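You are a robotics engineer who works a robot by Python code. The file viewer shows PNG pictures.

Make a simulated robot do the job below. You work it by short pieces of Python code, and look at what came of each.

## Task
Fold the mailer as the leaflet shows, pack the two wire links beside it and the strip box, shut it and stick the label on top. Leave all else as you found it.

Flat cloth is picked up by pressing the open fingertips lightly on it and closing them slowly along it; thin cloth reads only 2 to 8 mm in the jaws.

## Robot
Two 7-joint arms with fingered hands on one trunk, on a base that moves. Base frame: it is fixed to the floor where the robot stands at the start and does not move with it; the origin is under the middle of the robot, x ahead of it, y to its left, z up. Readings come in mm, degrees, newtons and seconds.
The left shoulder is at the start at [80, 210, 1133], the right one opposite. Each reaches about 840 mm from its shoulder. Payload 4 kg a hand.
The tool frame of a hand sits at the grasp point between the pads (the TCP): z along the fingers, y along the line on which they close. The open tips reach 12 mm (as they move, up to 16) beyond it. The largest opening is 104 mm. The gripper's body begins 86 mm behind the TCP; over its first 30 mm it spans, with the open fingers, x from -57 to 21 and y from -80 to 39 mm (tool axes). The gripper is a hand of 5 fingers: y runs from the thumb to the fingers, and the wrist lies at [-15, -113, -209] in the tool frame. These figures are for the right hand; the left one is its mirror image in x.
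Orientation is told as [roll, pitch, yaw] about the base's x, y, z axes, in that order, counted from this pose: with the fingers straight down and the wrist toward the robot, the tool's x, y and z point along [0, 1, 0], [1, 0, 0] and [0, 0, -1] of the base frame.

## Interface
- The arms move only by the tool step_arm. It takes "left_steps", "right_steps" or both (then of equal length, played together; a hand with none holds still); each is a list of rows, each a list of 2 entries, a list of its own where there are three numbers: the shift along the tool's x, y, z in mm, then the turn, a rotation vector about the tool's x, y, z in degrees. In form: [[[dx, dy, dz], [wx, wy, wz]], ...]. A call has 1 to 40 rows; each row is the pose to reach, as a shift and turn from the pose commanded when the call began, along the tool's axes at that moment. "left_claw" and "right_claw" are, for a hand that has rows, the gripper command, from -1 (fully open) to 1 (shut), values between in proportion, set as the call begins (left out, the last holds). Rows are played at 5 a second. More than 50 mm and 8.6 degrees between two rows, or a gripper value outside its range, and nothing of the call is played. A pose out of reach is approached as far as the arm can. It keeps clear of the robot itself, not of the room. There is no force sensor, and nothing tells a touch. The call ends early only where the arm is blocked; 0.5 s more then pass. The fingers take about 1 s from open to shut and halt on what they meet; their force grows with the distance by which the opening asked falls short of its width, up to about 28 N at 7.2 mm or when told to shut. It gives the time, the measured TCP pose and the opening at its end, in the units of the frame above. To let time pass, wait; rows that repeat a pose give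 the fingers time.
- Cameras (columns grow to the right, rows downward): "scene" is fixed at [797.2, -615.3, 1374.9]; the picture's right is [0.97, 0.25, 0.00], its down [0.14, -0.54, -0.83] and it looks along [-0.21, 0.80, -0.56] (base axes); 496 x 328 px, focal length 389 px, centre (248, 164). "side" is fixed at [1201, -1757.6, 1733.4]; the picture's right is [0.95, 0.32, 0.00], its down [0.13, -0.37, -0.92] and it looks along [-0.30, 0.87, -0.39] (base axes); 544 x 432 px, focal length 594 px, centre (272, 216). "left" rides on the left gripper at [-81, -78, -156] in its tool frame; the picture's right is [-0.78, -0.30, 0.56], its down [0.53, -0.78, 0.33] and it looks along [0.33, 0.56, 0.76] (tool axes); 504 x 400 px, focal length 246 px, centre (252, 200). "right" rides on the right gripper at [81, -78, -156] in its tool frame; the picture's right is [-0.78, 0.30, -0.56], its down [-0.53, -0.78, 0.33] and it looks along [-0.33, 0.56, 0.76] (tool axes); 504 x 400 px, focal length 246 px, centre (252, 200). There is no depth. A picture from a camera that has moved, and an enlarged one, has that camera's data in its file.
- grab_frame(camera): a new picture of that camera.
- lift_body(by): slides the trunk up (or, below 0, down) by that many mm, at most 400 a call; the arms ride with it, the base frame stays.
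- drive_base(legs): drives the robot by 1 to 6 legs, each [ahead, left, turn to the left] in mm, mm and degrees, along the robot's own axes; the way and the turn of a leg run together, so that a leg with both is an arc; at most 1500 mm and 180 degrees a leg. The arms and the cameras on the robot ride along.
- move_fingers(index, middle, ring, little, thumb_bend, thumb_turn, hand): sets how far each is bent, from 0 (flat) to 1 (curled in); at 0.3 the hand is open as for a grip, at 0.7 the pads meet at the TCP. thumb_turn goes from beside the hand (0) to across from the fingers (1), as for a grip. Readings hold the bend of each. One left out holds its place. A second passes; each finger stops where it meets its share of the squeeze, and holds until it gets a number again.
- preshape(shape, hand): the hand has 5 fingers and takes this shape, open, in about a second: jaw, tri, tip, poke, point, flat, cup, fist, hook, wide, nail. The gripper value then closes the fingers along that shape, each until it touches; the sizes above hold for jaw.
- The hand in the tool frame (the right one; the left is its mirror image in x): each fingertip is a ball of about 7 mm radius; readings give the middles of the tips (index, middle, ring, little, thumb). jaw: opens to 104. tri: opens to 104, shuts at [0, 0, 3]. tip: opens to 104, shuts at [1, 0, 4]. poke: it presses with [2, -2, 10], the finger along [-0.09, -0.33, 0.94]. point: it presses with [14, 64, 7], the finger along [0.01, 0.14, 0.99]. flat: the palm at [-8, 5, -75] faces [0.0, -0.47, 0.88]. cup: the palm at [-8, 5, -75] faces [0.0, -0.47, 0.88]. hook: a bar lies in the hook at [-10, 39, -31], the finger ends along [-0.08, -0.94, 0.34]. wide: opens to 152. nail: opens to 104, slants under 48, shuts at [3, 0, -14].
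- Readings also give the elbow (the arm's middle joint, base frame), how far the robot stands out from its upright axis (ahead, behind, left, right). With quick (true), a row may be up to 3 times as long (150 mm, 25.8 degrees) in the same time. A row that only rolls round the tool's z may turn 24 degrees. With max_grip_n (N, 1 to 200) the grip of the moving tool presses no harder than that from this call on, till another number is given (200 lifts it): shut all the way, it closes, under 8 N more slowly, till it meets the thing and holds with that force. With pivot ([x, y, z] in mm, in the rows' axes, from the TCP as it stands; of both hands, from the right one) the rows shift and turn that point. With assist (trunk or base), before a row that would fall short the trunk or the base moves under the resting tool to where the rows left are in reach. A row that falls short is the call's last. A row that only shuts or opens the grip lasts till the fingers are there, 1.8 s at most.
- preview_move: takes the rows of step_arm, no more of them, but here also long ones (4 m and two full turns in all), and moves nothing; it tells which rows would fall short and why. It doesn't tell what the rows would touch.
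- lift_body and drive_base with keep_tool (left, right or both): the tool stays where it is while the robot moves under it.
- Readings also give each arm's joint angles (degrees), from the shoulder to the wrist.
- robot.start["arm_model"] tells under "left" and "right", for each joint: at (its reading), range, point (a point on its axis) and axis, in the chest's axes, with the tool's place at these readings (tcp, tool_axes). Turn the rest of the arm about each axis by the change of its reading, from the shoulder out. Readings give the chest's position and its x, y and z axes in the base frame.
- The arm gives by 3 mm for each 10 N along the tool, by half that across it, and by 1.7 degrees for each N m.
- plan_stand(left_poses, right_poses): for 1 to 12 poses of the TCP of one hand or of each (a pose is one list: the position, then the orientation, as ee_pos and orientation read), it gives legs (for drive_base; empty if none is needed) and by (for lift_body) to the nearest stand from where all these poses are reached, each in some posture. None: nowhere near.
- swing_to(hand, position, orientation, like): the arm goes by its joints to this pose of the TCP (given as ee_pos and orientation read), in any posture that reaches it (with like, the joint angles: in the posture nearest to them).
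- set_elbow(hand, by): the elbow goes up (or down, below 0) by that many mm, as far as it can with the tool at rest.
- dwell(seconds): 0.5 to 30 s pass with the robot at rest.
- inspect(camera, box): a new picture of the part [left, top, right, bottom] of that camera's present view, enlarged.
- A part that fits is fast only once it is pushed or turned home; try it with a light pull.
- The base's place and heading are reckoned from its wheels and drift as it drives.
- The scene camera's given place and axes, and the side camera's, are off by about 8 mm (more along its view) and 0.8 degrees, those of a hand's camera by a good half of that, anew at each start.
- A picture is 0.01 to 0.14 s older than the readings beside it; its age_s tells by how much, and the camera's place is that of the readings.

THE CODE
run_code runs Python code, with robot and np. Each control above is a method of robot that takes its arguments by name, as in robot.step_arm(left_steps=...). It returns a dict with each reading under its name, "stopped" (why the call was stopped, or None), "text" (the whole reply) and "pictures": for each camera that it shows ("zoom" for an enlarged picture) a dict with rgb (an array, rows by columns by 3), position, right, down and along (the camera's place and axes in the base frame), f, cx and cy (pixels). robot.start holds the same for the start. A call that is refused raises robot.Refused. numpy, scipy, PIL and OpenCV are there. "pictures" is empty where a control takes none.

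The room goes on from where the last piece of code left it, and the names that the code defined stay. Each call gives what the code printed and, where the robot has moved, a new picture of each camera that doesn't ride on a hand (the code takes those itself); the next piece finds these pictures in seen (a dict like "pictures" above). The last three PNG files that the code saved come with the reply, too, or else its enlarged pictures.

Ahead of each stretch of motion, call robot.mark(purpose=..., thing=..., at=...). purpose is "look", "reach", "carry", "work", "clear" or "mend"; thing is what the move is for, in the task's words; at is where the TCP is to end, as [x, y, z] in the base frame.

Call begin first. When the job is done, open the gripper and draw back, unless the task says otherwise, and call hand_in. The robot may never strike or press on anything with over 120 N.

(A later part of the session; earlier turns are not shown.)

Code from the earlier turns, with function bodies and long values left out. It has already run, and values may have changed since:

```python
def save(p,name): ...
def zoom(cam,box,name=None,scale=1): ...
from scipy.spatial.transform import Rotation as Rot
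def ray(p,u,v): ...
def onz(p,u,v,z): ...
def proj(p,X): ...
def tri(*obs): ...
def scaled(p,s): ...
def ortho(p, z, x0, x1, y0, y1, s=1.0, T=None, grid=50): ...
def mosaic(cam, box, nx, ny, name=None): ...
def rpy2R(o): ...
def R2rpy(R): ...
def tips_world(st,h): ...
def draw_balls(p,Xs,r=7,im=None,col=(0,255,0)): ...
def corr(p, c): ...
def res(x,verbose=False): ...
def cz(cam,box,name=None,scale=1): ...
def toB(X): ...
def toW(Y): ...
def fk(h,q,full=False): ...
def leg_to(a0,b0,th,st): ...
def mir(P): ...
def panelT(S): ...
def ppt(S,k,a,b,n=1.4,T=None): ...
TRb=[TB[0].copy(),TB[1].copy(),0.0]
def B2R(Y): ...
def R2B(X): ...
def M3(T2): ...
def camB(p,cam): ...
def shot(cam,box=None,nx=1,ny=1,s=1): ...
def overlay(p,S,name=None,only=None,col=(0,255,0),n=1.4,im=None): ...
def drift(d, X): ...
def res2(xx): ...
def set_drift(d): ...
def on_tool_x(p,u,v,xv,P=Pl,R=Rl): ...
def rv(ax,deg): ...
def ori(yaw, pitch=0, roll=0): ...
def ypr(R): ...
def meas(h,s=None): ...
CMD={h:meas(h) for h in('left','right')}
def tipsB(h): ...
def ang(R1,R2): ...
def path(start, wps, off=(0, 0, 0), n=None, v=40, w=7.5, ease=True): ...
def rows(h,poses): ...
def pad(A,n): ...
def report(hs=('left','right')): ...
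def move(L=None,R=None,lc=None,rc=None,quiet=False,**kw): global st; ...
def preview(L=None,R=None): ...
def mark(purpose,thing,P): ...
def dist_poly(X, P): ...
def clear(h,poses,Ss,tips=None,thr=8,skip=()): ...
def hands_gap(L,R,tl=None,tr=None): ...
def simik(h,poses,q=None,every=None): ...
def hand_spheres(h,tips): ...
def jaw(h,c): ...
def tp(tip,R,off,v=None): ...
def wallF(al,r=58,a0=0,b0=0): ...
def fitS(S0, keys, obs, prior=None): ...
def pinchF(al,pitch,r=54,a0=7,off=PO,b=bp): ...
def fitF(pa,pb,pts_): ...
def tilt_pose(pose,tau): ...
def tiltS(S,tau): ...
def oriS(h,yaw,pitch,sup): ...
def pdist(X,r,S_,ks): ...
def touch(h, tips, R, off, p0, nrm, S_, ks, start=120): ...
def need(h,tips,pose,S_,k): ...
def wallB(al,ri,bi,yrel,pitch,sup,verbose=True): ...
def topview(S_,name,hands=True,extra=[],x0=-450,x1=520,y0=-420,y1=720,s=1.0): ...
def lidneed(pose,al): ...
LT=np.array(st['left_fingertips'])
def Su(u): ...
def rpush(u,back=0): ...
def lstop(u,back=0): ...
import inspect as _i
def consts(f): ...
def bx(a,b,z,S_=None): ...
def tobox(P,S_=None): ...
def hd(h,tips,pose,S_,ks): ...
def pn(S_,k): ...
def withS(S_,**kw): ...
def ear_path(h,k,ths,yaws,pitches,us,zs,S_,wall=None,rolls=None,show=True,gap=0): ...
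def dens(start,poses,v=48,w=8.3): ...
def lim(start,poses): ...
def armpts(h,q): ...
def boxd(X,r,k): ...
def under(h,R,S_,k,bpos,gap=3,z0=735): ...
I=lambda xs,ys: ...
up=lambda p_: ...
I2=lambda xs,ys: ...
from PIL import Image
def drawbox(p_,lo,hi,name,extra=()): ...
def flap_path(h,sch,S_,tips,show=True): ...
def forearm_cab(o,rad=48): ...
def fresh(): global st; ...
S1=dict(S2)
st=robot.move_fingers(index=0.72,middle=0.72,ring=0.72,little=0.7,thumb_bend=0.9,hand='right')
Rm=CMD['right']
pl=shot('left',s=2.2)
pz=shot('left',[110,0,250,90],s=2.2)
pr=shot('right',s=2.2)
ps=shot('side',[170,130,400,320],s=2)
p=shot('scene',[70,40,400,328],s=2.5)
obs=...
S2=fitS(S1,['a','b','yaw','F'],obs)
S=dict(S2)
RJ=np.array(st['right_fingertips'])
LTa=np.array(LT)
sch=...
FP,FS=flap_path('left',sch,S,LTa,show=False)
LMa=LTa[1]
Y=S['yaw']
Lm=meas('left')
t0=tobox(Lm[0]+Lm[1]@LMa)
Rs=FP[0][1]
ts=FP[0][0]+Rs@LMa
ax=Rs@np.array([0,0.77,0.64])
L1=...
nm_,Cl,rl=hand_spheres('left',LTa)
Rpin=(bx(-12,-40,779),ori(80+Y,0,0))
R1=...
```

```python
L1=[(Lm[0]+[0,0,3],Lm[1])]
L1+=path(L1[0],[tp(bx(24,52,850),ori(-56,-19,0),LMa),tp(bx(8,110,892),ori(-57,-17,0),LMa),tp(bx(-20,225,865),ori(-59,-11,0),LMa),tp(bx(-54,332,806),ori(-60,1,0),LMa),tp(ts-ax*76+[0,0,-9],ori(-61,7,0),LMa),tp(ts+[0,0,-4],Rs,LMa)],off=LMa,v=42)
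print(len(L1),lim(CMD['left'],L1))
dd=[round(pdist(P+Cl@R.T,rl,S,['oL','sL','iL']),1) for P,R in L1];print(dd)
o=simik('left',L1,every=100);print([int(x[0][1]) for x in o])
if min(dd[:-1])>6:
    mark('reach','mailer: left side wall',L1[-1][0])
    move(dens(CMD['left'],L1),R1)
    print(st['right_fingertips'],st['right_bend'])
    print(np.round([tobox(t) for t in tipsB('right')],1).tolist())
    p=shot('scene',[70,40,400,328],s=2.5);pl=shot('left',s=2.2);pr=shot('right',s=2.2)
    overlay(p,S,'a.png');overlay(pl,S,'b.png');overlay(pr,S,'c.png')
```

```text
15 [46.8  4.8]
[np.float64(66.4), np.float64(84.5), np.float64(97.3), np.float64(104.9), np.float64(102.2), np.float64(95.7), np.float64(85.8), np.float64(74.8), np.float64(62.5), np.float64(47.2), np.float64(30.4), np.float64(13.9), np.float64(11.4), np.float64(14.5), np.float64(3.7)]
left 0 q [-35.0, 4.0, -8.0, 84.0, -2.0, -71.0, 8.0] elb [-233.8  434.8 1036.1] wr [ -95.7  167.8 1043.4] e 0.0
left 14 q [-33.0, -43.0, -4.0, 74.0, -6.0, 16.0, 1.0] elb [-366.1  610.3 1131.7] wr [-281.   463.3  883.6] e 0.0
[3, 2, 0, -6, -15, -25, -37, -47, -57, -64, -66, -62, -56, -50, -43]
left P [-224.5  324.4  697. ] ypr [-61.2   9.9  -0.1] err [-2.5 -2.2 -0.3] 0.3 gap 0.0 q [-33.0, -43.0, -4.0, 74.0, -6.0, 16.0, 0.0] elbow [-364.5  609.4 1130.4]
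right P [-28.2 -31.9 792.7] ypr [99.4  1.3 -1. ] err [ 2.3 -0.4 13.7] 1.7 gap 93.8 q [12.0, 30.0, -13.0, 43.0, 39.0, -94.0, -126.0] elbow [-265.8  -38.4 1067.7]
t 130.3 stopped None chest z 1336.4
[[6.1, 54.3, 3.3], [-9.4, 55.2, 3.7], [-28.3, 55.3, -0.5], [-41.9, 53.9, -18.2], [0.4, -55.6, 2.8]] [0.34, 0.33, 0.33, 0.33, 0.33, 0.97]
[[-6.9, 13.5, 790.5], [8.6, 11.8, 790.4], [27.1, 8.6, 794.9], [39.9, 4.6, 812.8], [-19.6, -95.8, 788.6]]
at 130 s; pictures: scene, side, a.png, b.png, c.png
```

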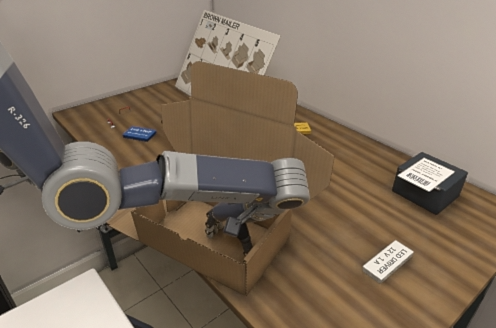

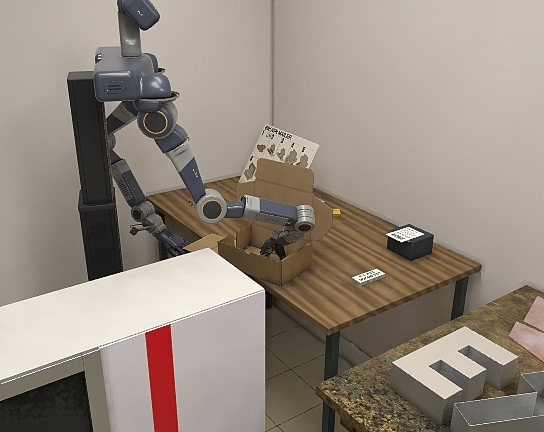

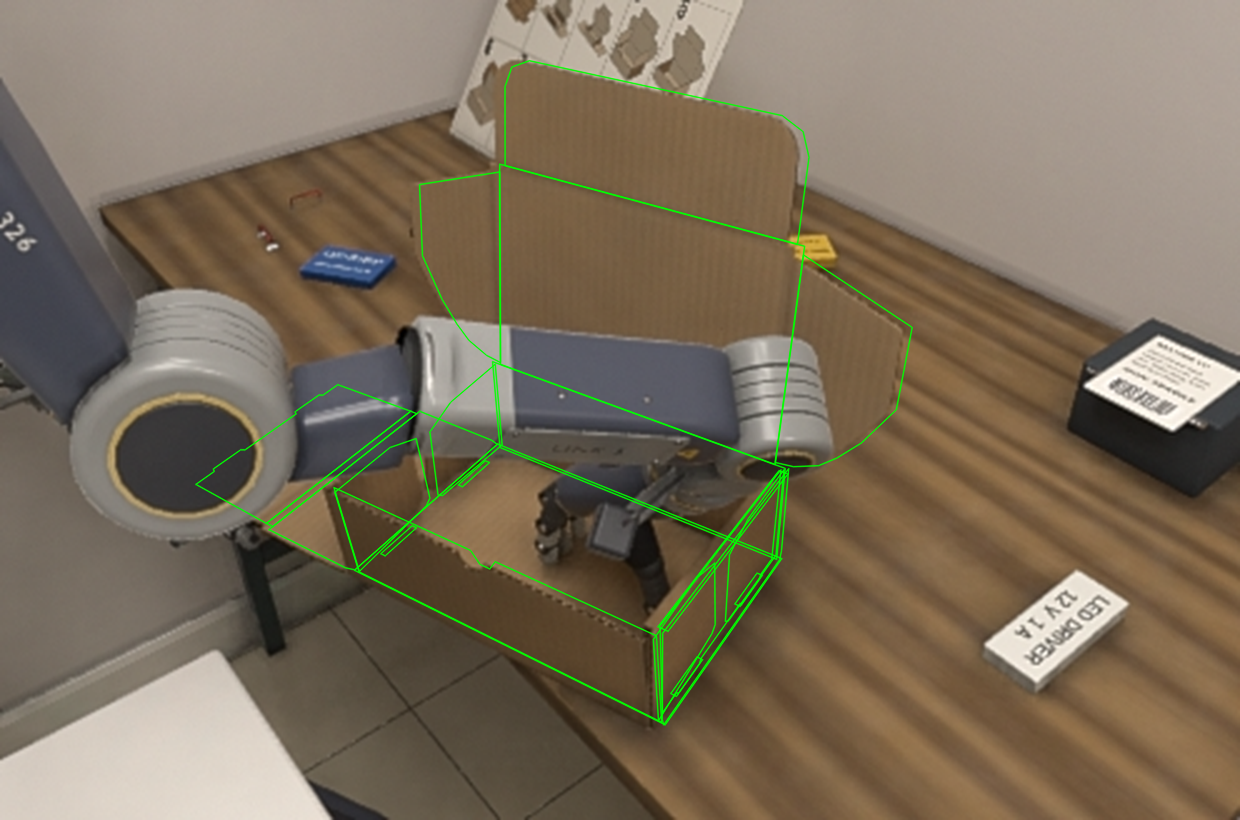

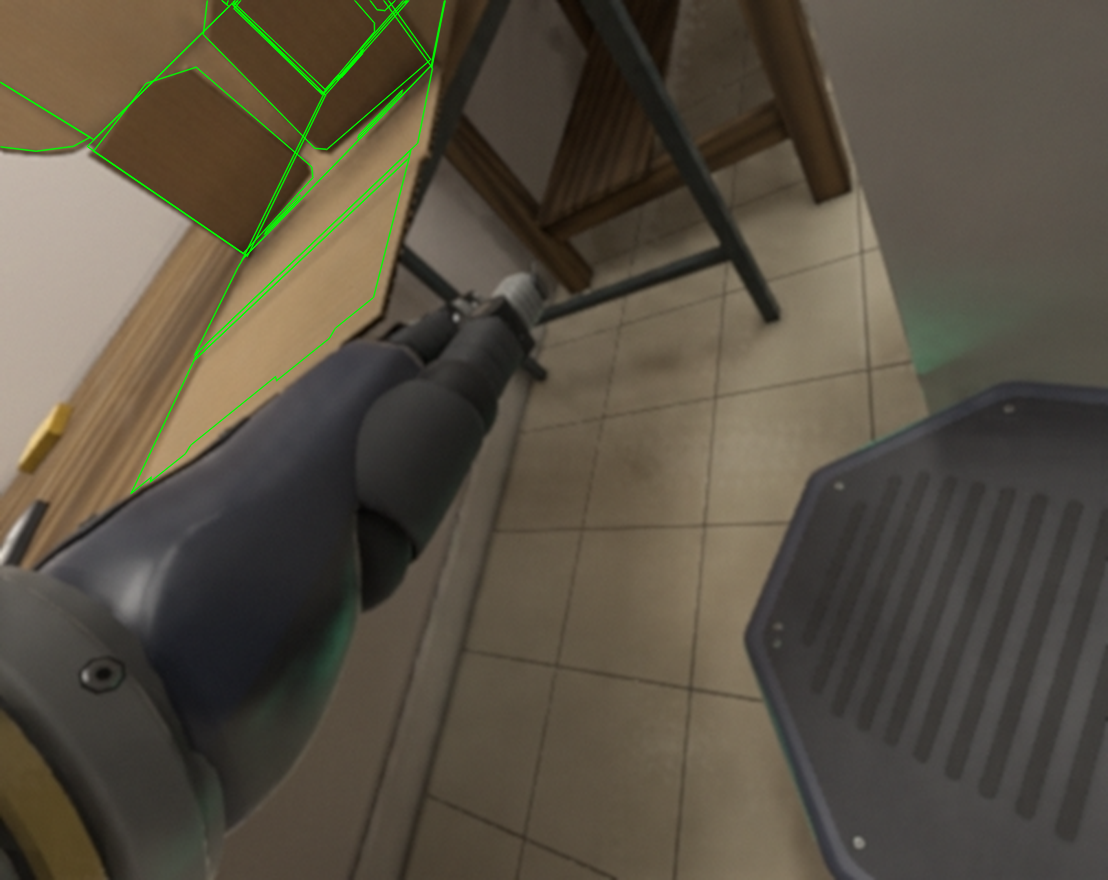

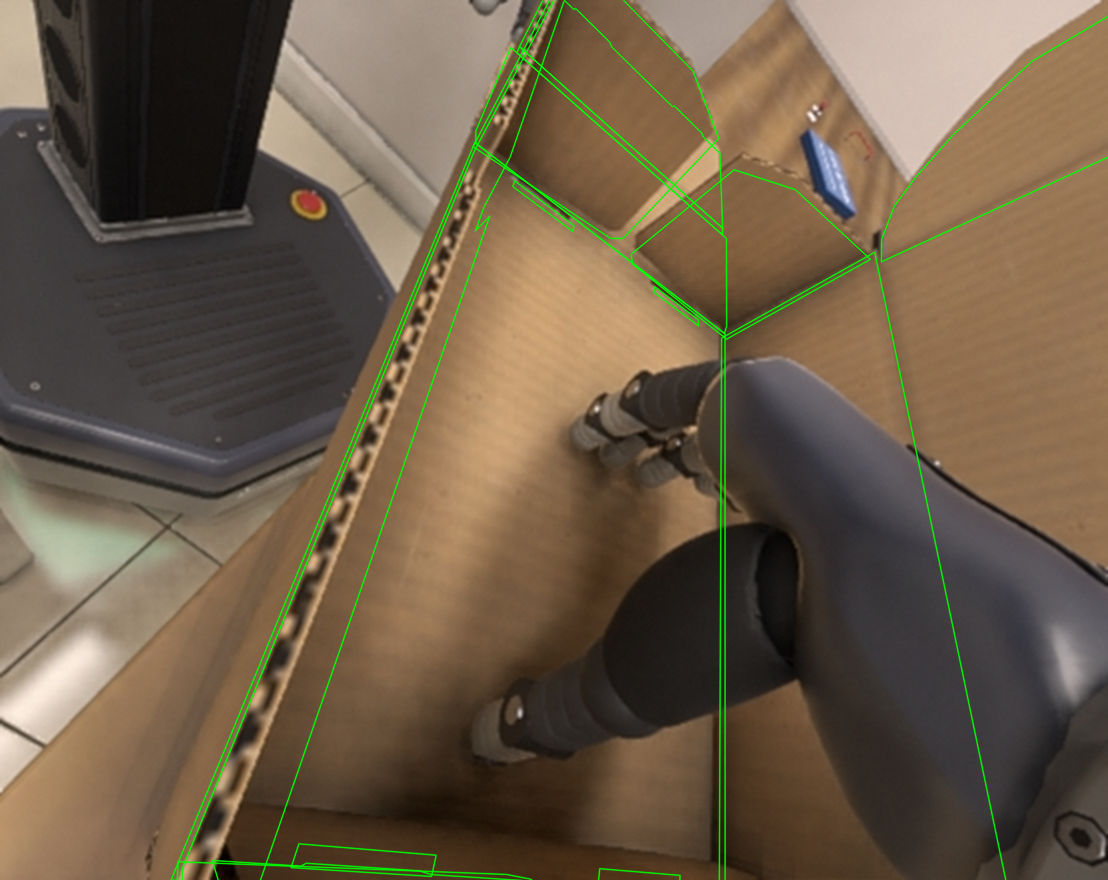

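```python
obs=[(p,'F',-86.5,-133.5,651,724,-1.5),(p,'wL',308,200,412,186),(p,'lid',342,122,492,166),(pr,'base',28,126.4,653,286),(pl,'eBL',89,130,246,256,-1),(p,'wR',308,-200,906,329,0),(pr,'base',85,-125,715,860)]
S=fitS(S,['a','b','yaw'],obs)
FP,FS=flap_path('left',sch,S,LTa,show=False)
Rpin=(CMD['right'][0]+[0,0,2.5],CMD['right'][1])
LL=dens(CMD['left'],FP);print(len(LL))
mark('work','mailer: left side wall',FP[-1][0])
move(LL,[Rpin])
print(np.round([tobox(t) for t in tipsB('left')],1).tolist())
p=shot('scene',[70,40,400,328],s=2.5);pl=shot('left',s=2.2);pr=shot('right',s=2.2)
overlay(p,FS[-1],'a.png');overlay(pl,FS[-1],'b.png');overlay(pr,FS[-1],'c.png')
```

```text
{'a': -37.2, 'b': 14.7, 'yaw': 18.8, 'F': 85.7, 'B': 89, 'lid': -6, 'wL': 0, 'eBL': 89.6, 'eFL': 90.0, 'eBR': 90, 'eFR': 92.0, 'oR': 90, 'sR': 90, 'iR': 90} res [4.6, 2.0, 2.0, 6.7, 4.8, 3.7, 2.3]
13
left P [-115.5  154.1  891.6] ypr [-69.3 -16.6   0. ] err [ 0.1 -3.3  1.4] 0.4 gap 0.0 q [-35.0, -2.0, -7.0, 105.0, 2.0, -83.0, -7.0] elbow [-252.6  462.  1035.9]
right P [-28.5 -32.2 792.9] ypr [99.5  1.3 -0.7] err [ 2.  -0.7 11.4] 1.5 gap 92.7 q [12.0, 30.0, -14.0, 43.0, 39.0, -94.0, -126.0] elbow [-265.7  -35.3 1067.3]
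t 133.4 stopped None chest z 1336.1
[[-38.6, 57.6, 886.9], [-14.6, 48.9, 881.7], [6.0, 58.6, 886.4], [28.6, 76.4, 904.5], [-67.6, 88.1, 920.4]]
at 133 s; pictures: scene, side, a.png, b.png, c.png
```

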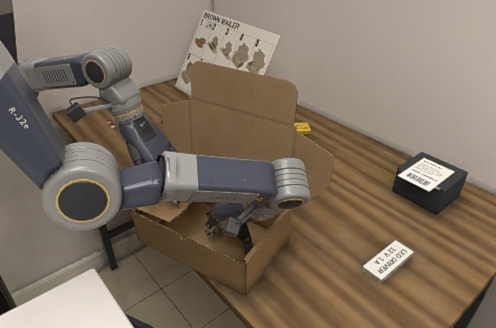

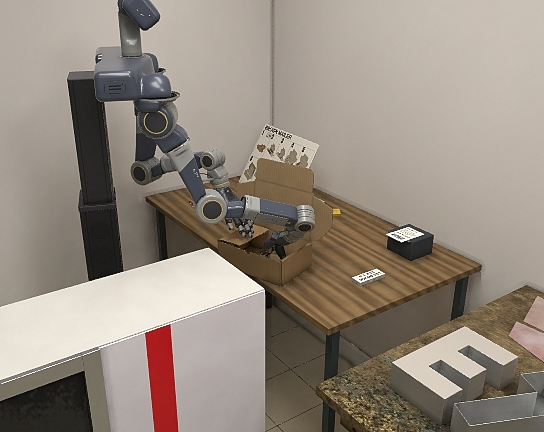

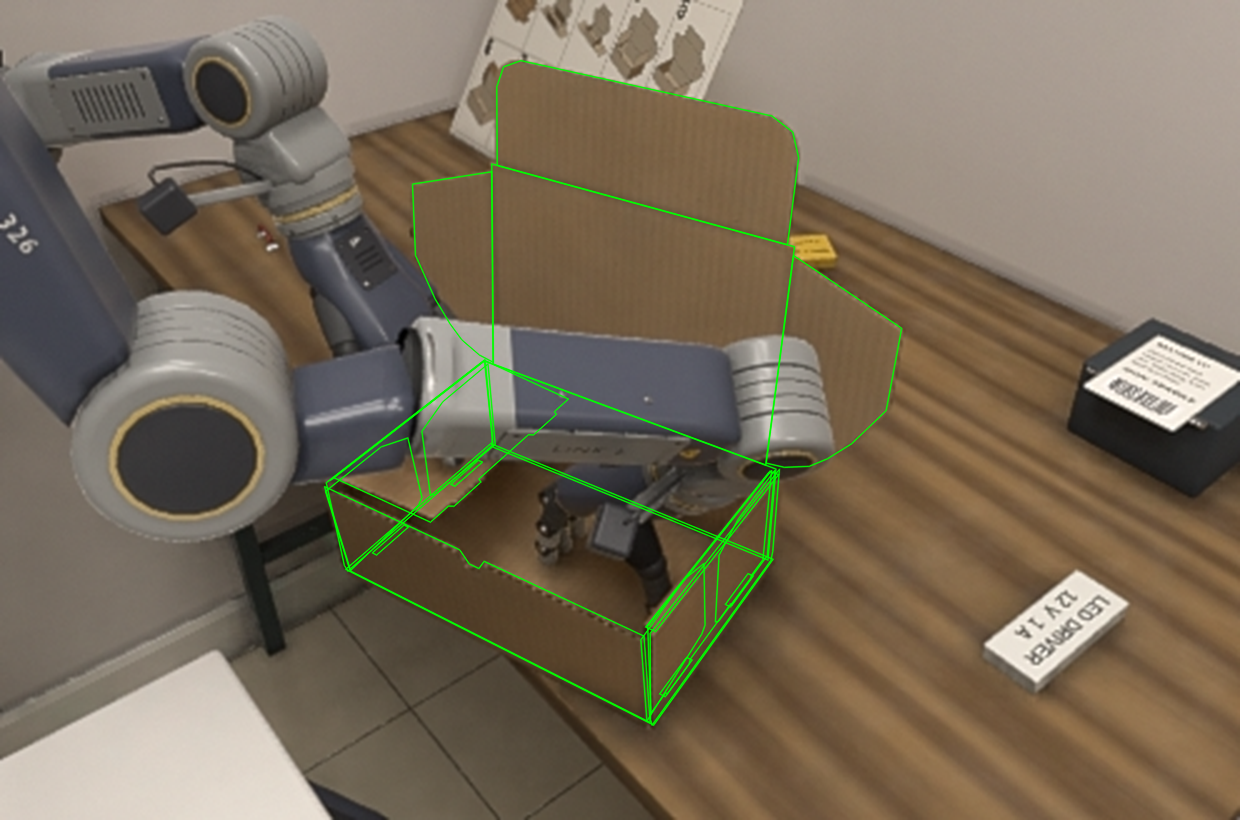

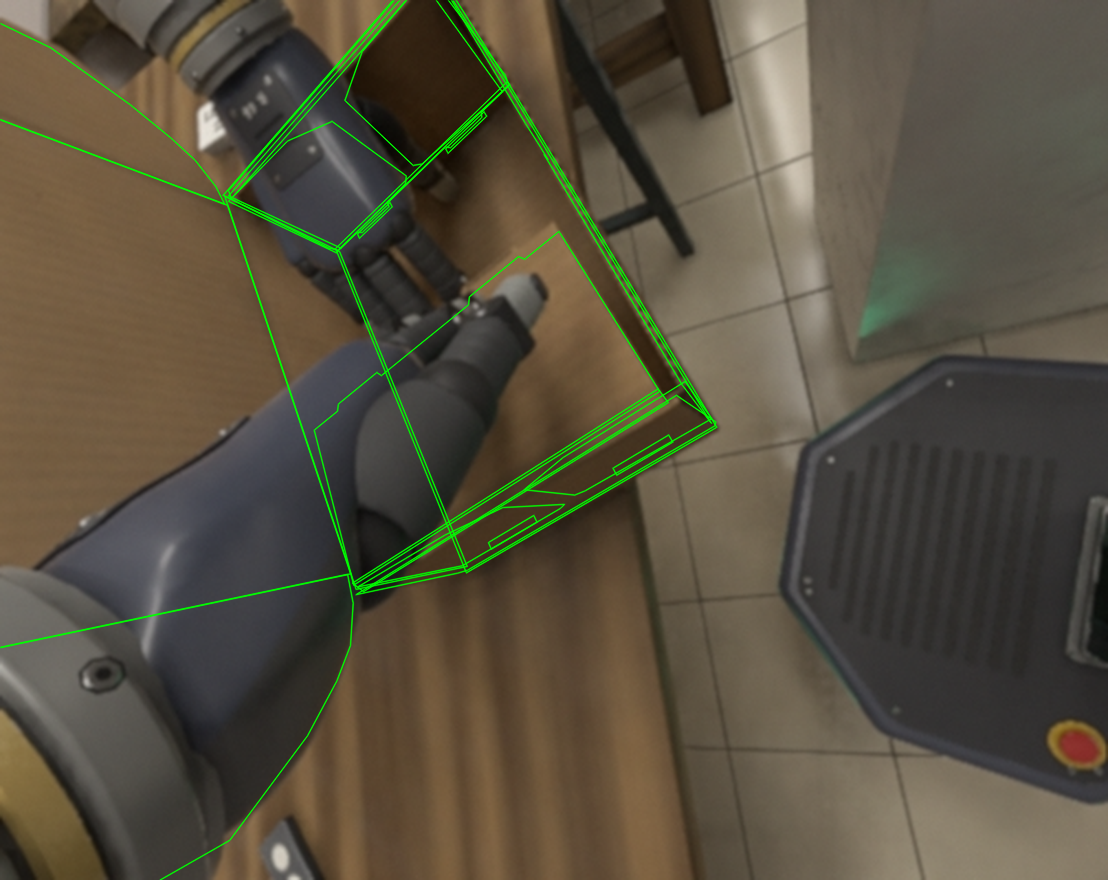

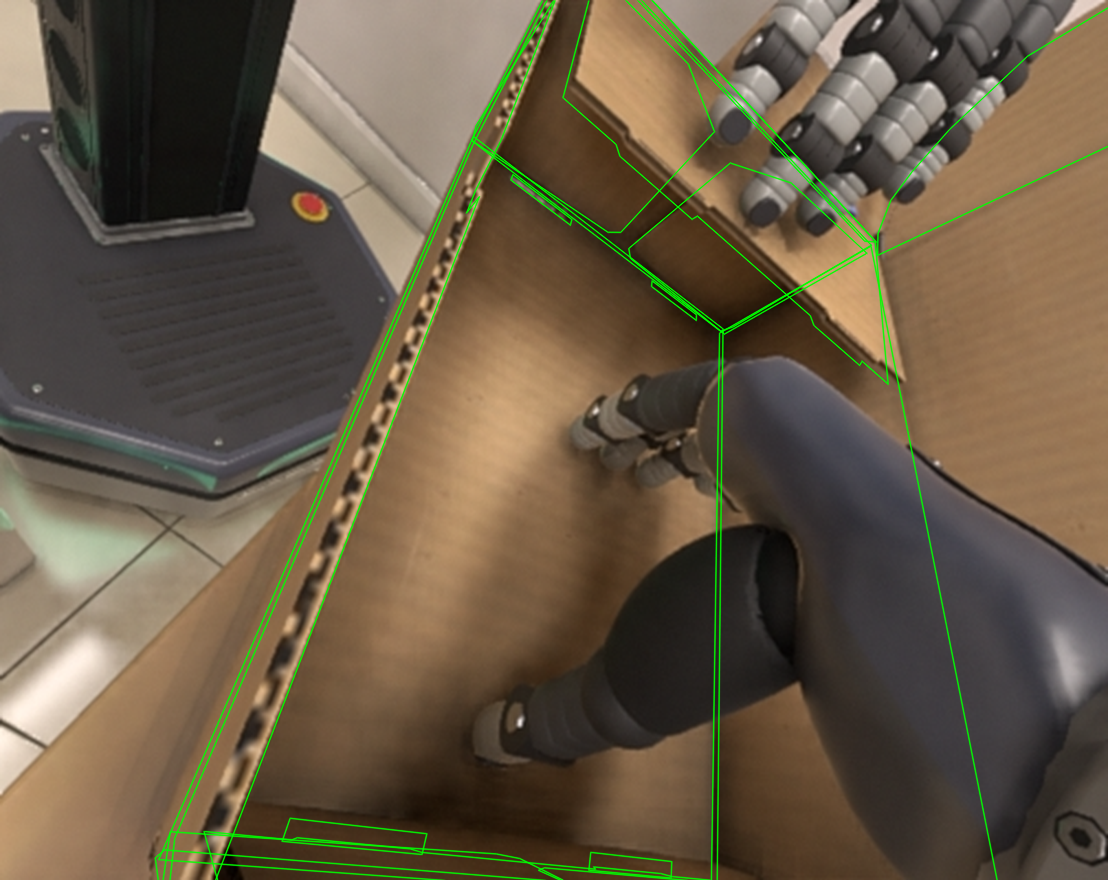

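```python
mark('work','mailer: left inner flap',CMD['left'][0])
st=robot.preshape(shape='wide',hand='left')
print(st['left_fingertips'],st['left_bend'])
LW=np.array([[-5.7,83.3,-14],[11,83,-13],[27,84.6,-17],[44.5,74.7,-35.5],[0,-82,-14.7]])
sch=[(88,104,152,-10,88,-15,0),(89,115,156,-10,88,-13,0),(90,126,160,-10,89,-11,0),(90,137,166,-10,90,-8,0)]
FP,FS=flap_path('left',sch,S,LW)
print(np.round(tobox(FP[-1][0]),1))
hands_gap(FP,[meas('right')],LW,RJ)
move(dens(CMD['left'],FP),[CMD['right']])
print(st['left_fingertips'],st['left_bend'])
print(np.round([tobox(t) for t in tipsB('left')],1).tolist())
pl=shot('left',s=2.2);pr=shot('right',s=2.2)
overlay(pl,FS[-1],'b.png');overlay(pr,FS[-1],'c.png')
```

```text
[[-6.1, 84.4, -15.8], [11.3, 86.3, -13.8], [27.1, 86.9, -18.1], [46.9, 77.4, -38.2], [-10.6, -73.9, -8.3]] [0.13, 0.13, 0.1, 0.0, 0.02, 0.77]
(88, 104, 152) middle_tip 10 c [-10.  73. 870.] tip [-10.  73. 870.] tab 82.7 cab 239.2 index {}
(89, 115, 156) middle_tip 10 c [-10.  70. 856.] tip [-10.  70. 856.] tab 68.5 cab 236.0 cam {}
(90, 126, 160) middle_tip 10 c [-10.  69. 840.] tip [-10.  69. 840.] tab 53.5 cab 236.7 cam {}
(90, 137, 166) middle_tip 10 c [-10.  72. 825.] tip [-10.  72. 825.] tab 38.0 cab 239.6 index {}
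[-21.  156.  823.7]
hands (43.5, 'ring_tip', 'middle', 2)
left P [-107.5  155.2  824.1] ypr [-71.5  -7.6   0.1] err [-0.1 -0.4  0.4] 0.5 gap 151.3 q [-33.0, -11.0, -5.0, 97.0, 7.0, -58.0, -16.0] elbow [-280.2  494.3 1047.6]
right P [-28.6 -31.6 793. ] ypr [99.5  1.4 -0.7] err [ 1.9 -0.2 11.5] 1.6 gap 92.7 q [12.0, 30.0, -13.0, 43.0, 39.0, -94.0, -126.0] elbow [-266.   -39.3 1067.6]
t 135.7 stopped None chest z 1337.1
[[-6.4, 82.5, -15.4], [11.1, 84.2, -12.5], [28.2, 83.8, -17.3], [45.7, 77.6, -38.1], [-0.1, -82.7, -14.5]] [0.14, 0.16, 0.12, 0.0, 0.0, 1.0]
[[-28.0, 71.9, 828.4], [-10.5, 70.5, 825.4], [6.6, 70.2, 830.2], [24.1, 73.5, 851.7], [-21.0, 235.7, 849.4]]
at 136 s; pictures: scene, side, b.png, c.png
```

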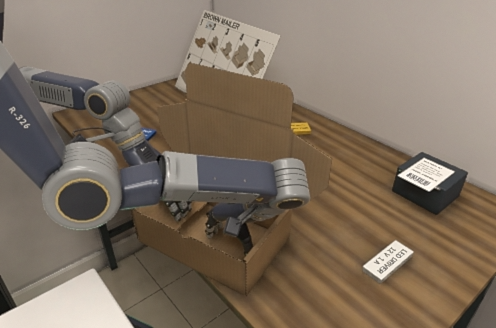

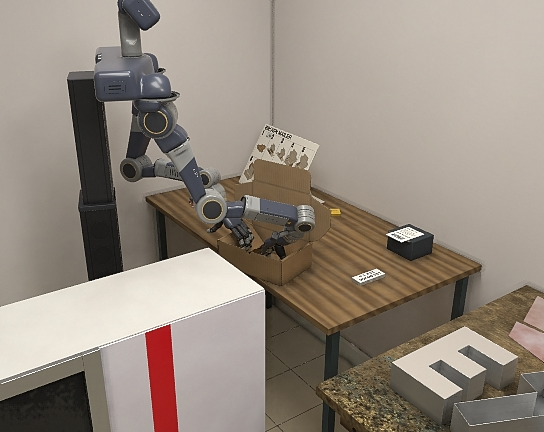

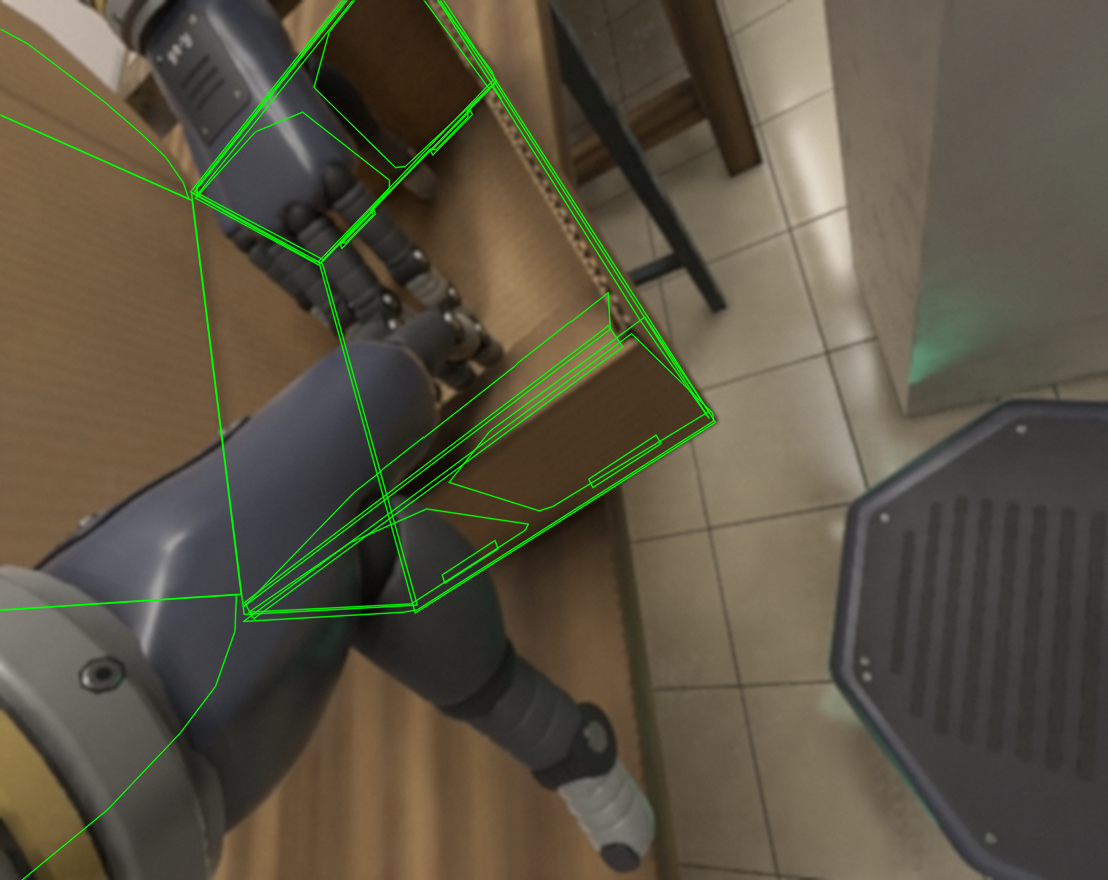

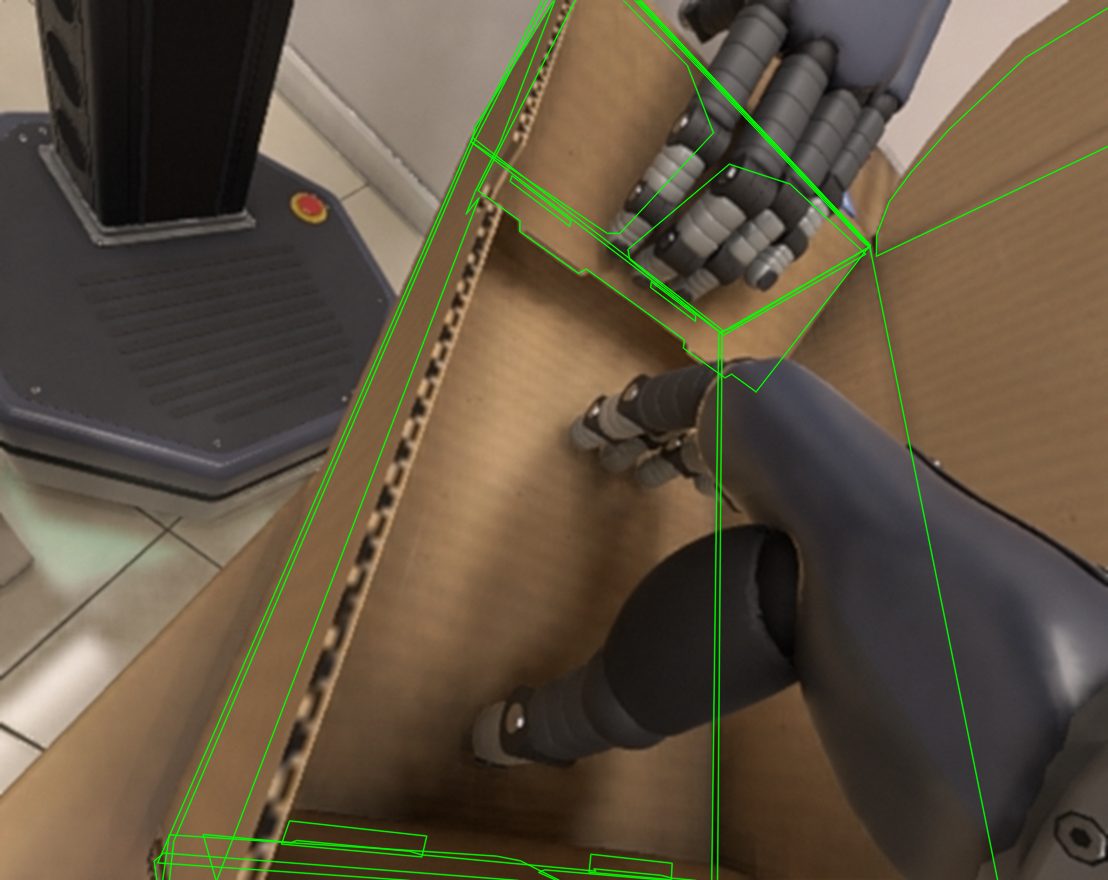

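```python
st=robot.move_fingers(index=0.72,middle=0.72,ring=0.72,little=0.7,thumb_bend=0.95,hand='left')
print(st['left_fingertips'],st['left_bend']);print(np.round([tobox(t) for t in tipsB('left')],1).tolist())
gp=st['left_fingertips'][1][1]-st['left_fingertips'][4][1]
if gp>22:
    st=robot.dwell(seconds=1.0)
    print(st['left_fingertips'],st['left_bend']);print(np.round([tobox(t) for t in tipsB('left')],1).tolist())
report()
S1=withS(S,oL=90,sL=90,iL=90,F=90,eFR=90)
pz=shot('right',[210,40,350,170],s=2.2)
overlay(pz,S1,'a.png',only=['base'])
```

```text
[[-6.5, 57.0, 1.6], [13.1, 55.7, 3.1], [27.2, 57.7, -0.4], [56.9, 45.4, -15.4], [3.1, 10.3, -3.5]] [0.33, 0.33, 0.31, 0.41, 0.91, 1.0]
[[-28.3, 98.9, 814.3], [-8.7, 100.3, 813.0], [5.4, 97.7, 816.2], [35.1, 107.6, 832.8], [-18.4, 144.4, 825.8]]
[[-14.2, 37.5, 5.2], [14.1, 38.0, 3.2], [34.2, 33.8, 1.4], [55.8, 31.2, -10.9], [-11.9, 16.9, -12.5]] [0.45, 0.47, 0.48, 0.5, 0.81, 0.98]
[[-35.1, 120.8, 812.2], [-6.9, 119.3, 814.3], [13.3, 122.7, 816.7], [34.8, 123.1, 829.4], [-32.5, 138.7, 832.6]]
left P [-106.8  156.7  822.6] ypr [-72.6  -7.9   0.3] err [ 0.6  1.  -1.1] 1.4 gap 11.7 q [-33.0, -10.0, -5.0, 97.0, 7.0, -58.0, -17.0] elbow [-280.4  493.6 1045.3]
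right P [-26.2 -29.2 792. ] ypr [99.6  1.3 -0.7] err [ 4.2  2.2 10.5] 1.6 gap 92.7 q [12.0, 30.0, -14.0, 43.0, 39.0, -94.0, -126.0] elbow [-266.6  -34.  1068.9]
t 138.0 stopped None chest z 1335.4
at 138 s; pictures: scene, side, a.png
```

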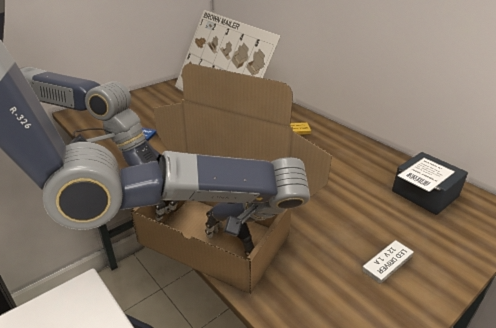

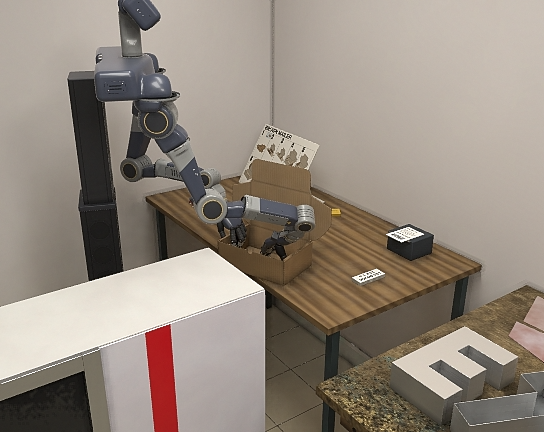

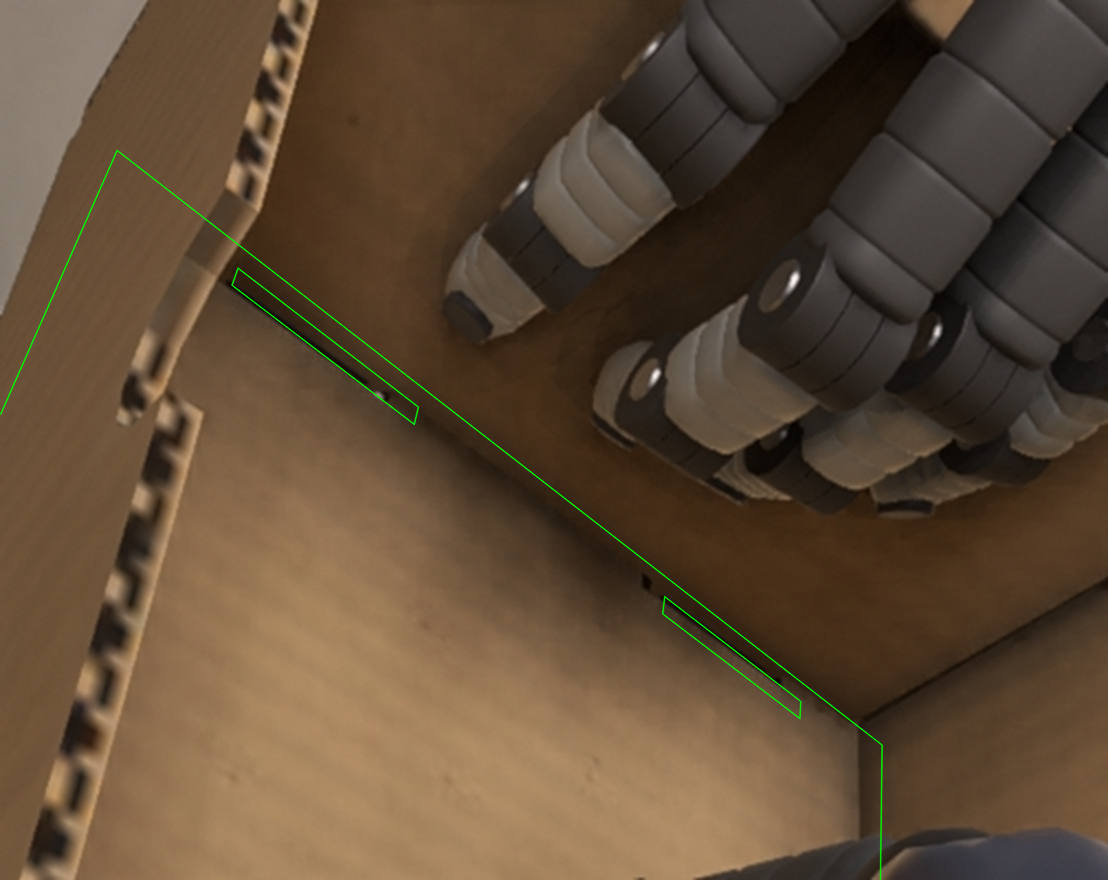

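```python
p=shot('scene',[70,40,400,328],s=2.5);pl=shot('left',s=2.2);ps=shot('side',[170,130,400,320],s=2)
overlay(p,S1,'a.png');overlay(pl,S1,'b.png');overlay(ps,S1,'c.png')
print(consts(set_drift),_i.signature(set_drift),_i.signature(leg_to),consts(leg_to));print(TRb)
```

```text
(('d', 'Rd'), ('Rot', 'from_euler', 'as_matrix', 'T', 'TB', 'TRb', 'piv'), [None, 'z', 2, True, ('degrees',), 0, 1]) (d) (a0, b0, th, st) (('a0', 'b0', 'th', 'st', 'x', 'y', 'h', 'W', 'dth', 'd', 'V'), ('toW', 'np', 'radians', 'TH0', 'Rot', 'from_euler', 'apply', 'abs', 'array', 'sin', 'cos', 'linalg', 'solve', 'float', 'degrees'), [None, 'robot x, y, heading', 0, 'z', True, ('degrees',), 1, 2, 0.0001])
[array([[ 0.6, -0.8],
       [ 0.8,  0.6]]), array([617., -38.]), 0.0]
at 138 s; pictures: a.png, b.png, c.png
```

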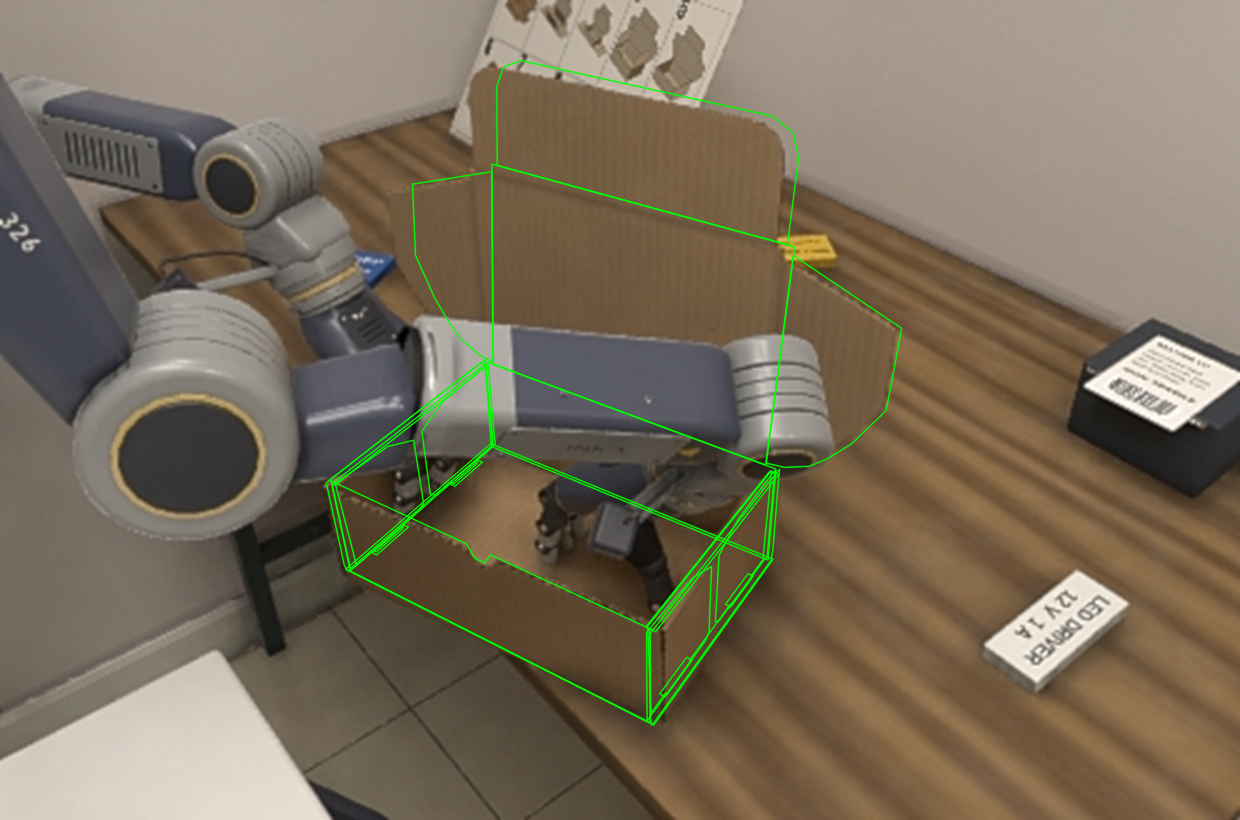

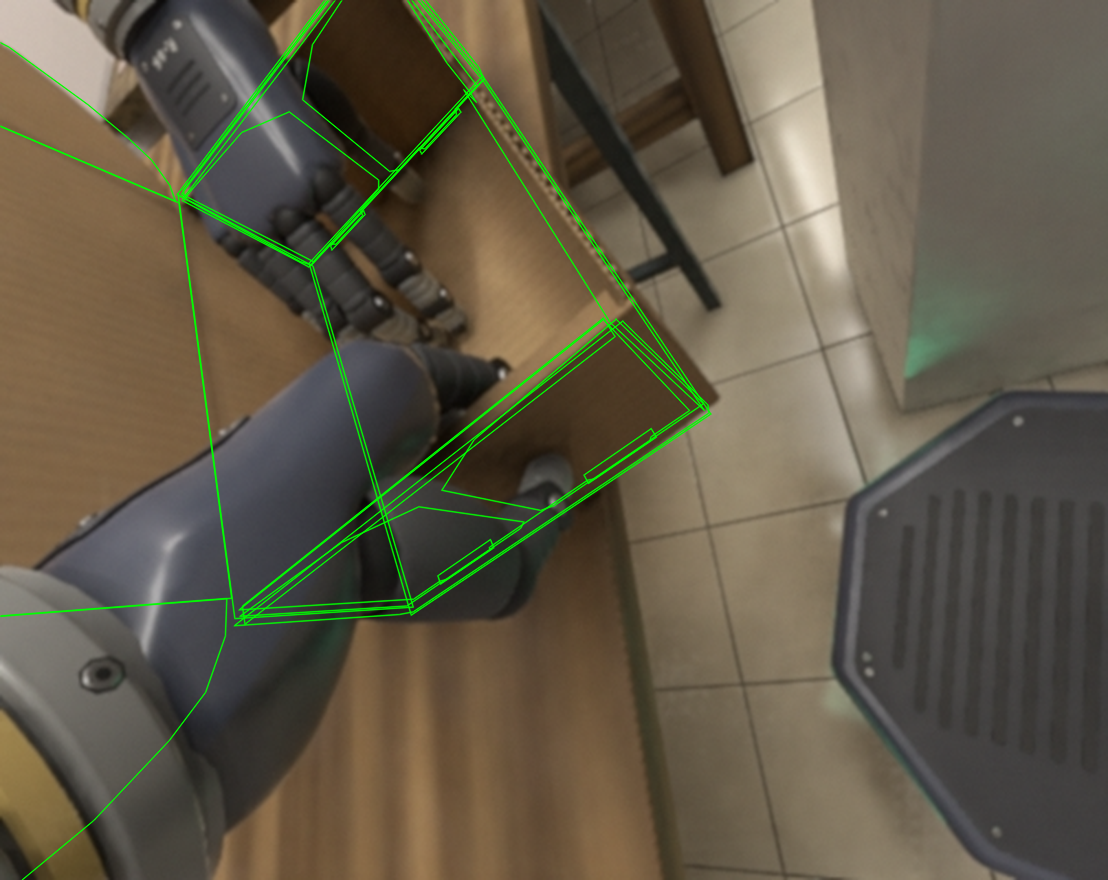

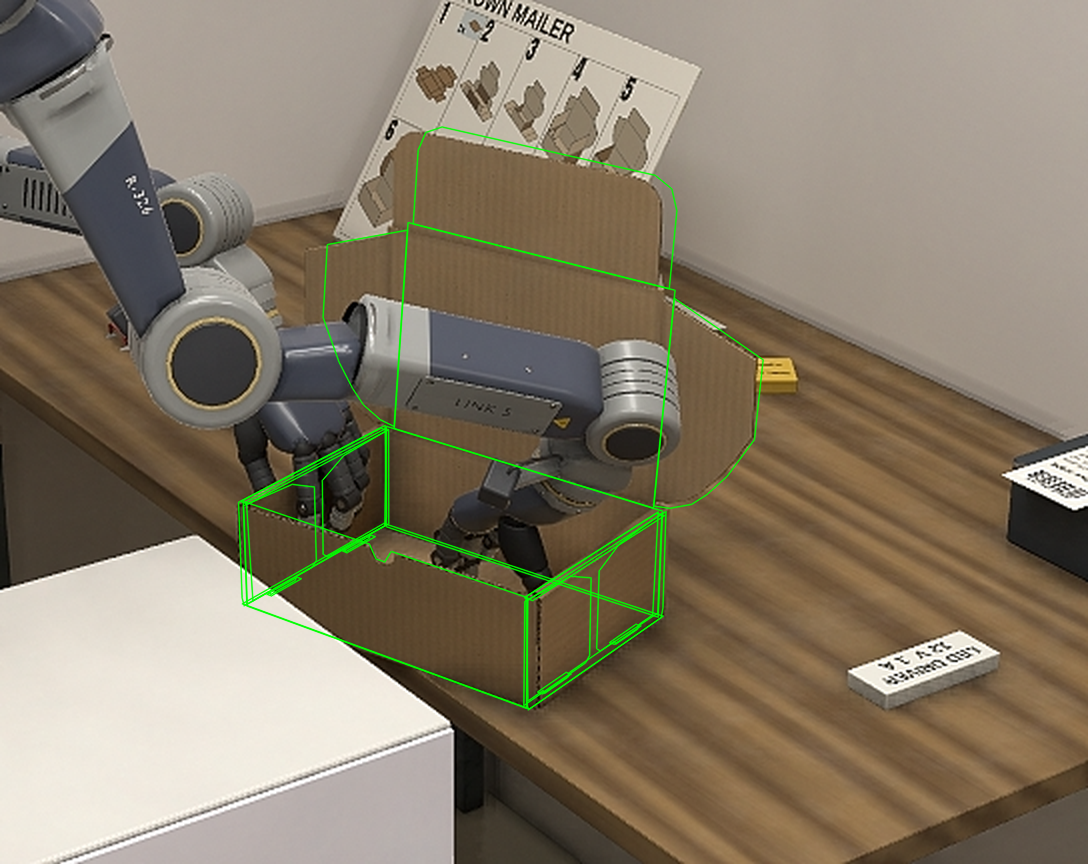

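```python
obs=[(p,'F',-86.5,-133.5,665,724,-1.5),(pl,'F',-86.5,133.5,718,398,-1.5),(ps,'F',-86.5,-133.5,539,707,-1.5),(p,'wL',308,200,388,193),(p,'wR',308,-200,897,335,0),(ps,'wL',308,200,305,250),(pl,'F',-174.2,130,629,283,0)]
S=fitS(S1,['a','b','yaw','lid'],obs)
def rigid(pose,S0,S1_):
    q=tobox(pose[0],S0); Rz=Rot.from_euler('z',S1_['yaw']-S0['yaw'],degrees=True).as_matrix()
    return bx(q[0],q[1],q[2],S1_),Rz@pose[1]
St=withS(S,a=125,b=100,yaw=0)
Rm=meas('right')
R1=[(Rm[0]+[0,0,3],Rm[1])]+path((Rm[0]+[0,0,3],Rm[1]),[(Rm[0]+[0,0,70],Rm[1]),(Rm[0]+[-2,-20,112],ori(92,0,0)),(np.array([-15,-150,925.]),ori(55,0,0))],n=10)
u=np.array([0,0,0,0,0.05,0.17,0.36,0.58,0.78,0.93,1.0])
Ss=[withS(S,a=S['a']+t*(St['a']-S['a']),b=S['b']+t*(St['b']-S['b']),yaw=S['yaw']*(1-t)) for t in u]
L0_=(CMD['left'][0]+[0,0,-1],CMD['left'][1])
L1=[rigid(L0_,S,s_) for s_ in Ss]
print(lim(CMD['left'],L1),lim(CMD['right'],R1))
clear('right',R1,Ss,tips=RJ,thr=20,skip=('base','table'))
o=simik('left',L1,every=20);o=simik('right',R1,every=20)
mark('carry','mailer',L1[-1][0])
move(L1,R1)
S=dict(St)
p=shot('scene',[110,20,440,308],s=2.5);pl=shot('left',s=2.2);ps=shot('side',[170,110,400,300],s=2)
overlay(p,S,'a.png');overlay(pl,S,'b.png');overlay(ps,S,'c.png')
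```

```text
{'a': -37.5, 'b': 12.8, 'yaw': 21.5, 'F': 90, 'B': 89, 'lid': 0.0, 'wL': 0, 'eBL': 89.6, 'eFL': 90.0, 'eBR': 90, 'eFR': 90, 'oR': 90, 'sR': 90, 'iR': 90, 'oL': 90, 'sL': 90, 'iL': 90} res [1.9, 9.0, 3.9, 1.6, 6.2, 1.6, 4.5]
[53.5  4.7] [34.1  5.8]
right near: {'iR': (19.4, 'thumb', 0)}
left 0 q [-33.0, -10.0, -5.0, 97.0, 7.0, -58.0, -16.0] elb [-280.5  493.5 1044. ] wr [-120.   239.3 1045.7] e 0.0
left 10 q [-9.0, 20.0, 22.0, 67.0, 22.0, -83.0, -87.0] elb [-166.1  385.3 1047.8] wr [ 131.2  341.  1045.7] e 0.0
right 0 q [11.0, 31.0, -14.0, 43.0, 40.0, -94.0, -125.0] elb [-267.   -36.4 1068.8] wr [   5.8 -143.7 1001.8] e 0.0
right 10 q [23.0, 30.0, 0.0, 68.0, 37.0, -102.0, -91.0] elb [-282.8  -52.2 1067.4] wr [ -67.9 -251.6 1134.2] e 0.0
Traceback (most recent call last):
  File "code128", line 17, in <module>
    move(L1,R1)
    ~~~~^^^^^^^
  File "code25", line 49, in move
    st=robot.step_arm(**a)
Refused: row 8 steps farther than a row can; nothing moved
at 138 s; pictures: scene, side
```

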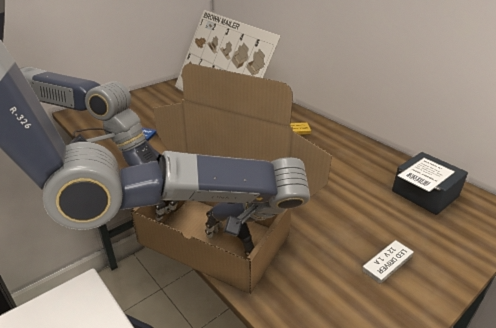

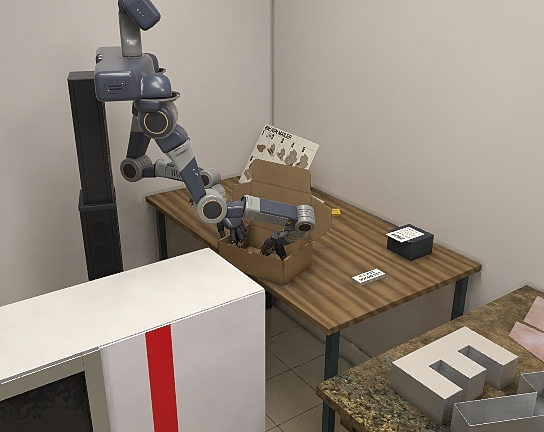

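```python
u=np.array([0,0,0,0,0.04,0.14,0.29,0.46,0.63,0.78,0.9,0.97,1.0])
Ss=[withS(S,a=S['a']+t*(St['a']-S['a']),b=S['b']+t*(St['b']-S['b']),yaw=S['yaw']*(1-t)) for t in u]
L1=[rigid(L0_,S,s_) for s_ in Ss]
print(lim(CMD['left'],L1))
mark('carry','mailer',L1[-1][0])
move(L1,R1)
S=dict(St)
p=shot('scene',[110,20,440,308],s=2.5);pl=shot('left',s=2.2);ps=shot('side',[170,110,400,300],s=2)
overlay(p,S,'a.png');overlay(pl,S,'b.png');overlay(ps,S,'c.png')
```

```text
[41.4  3.7]
left P [113.9 257.7 822.8] ypr [-93.1  -7.7   0.2] err [ 1.6 -0.8  0.1] 0.5 gap 33.3 q [-8.0, 19.0, 20.0, 68.0, 23.0, -83.0, -86.0] elbow [-169.8  390.6 1048.3]
right P [ -14.2 -149.7  924.6] ypr [55.1 -0.4  0.3] err [ 0.8  0.3 -0.4] 0.5 gap 93.3 q [23.0, 30.0, -0.0, 70.0, 38.0, -102.0, -90.0] elbow [-283.7  -51.4 1063.7]
t 141.7 stopped None chest z 1336.0
at 142 s; pictures: scene, side, a.png, b.png, c.png
```

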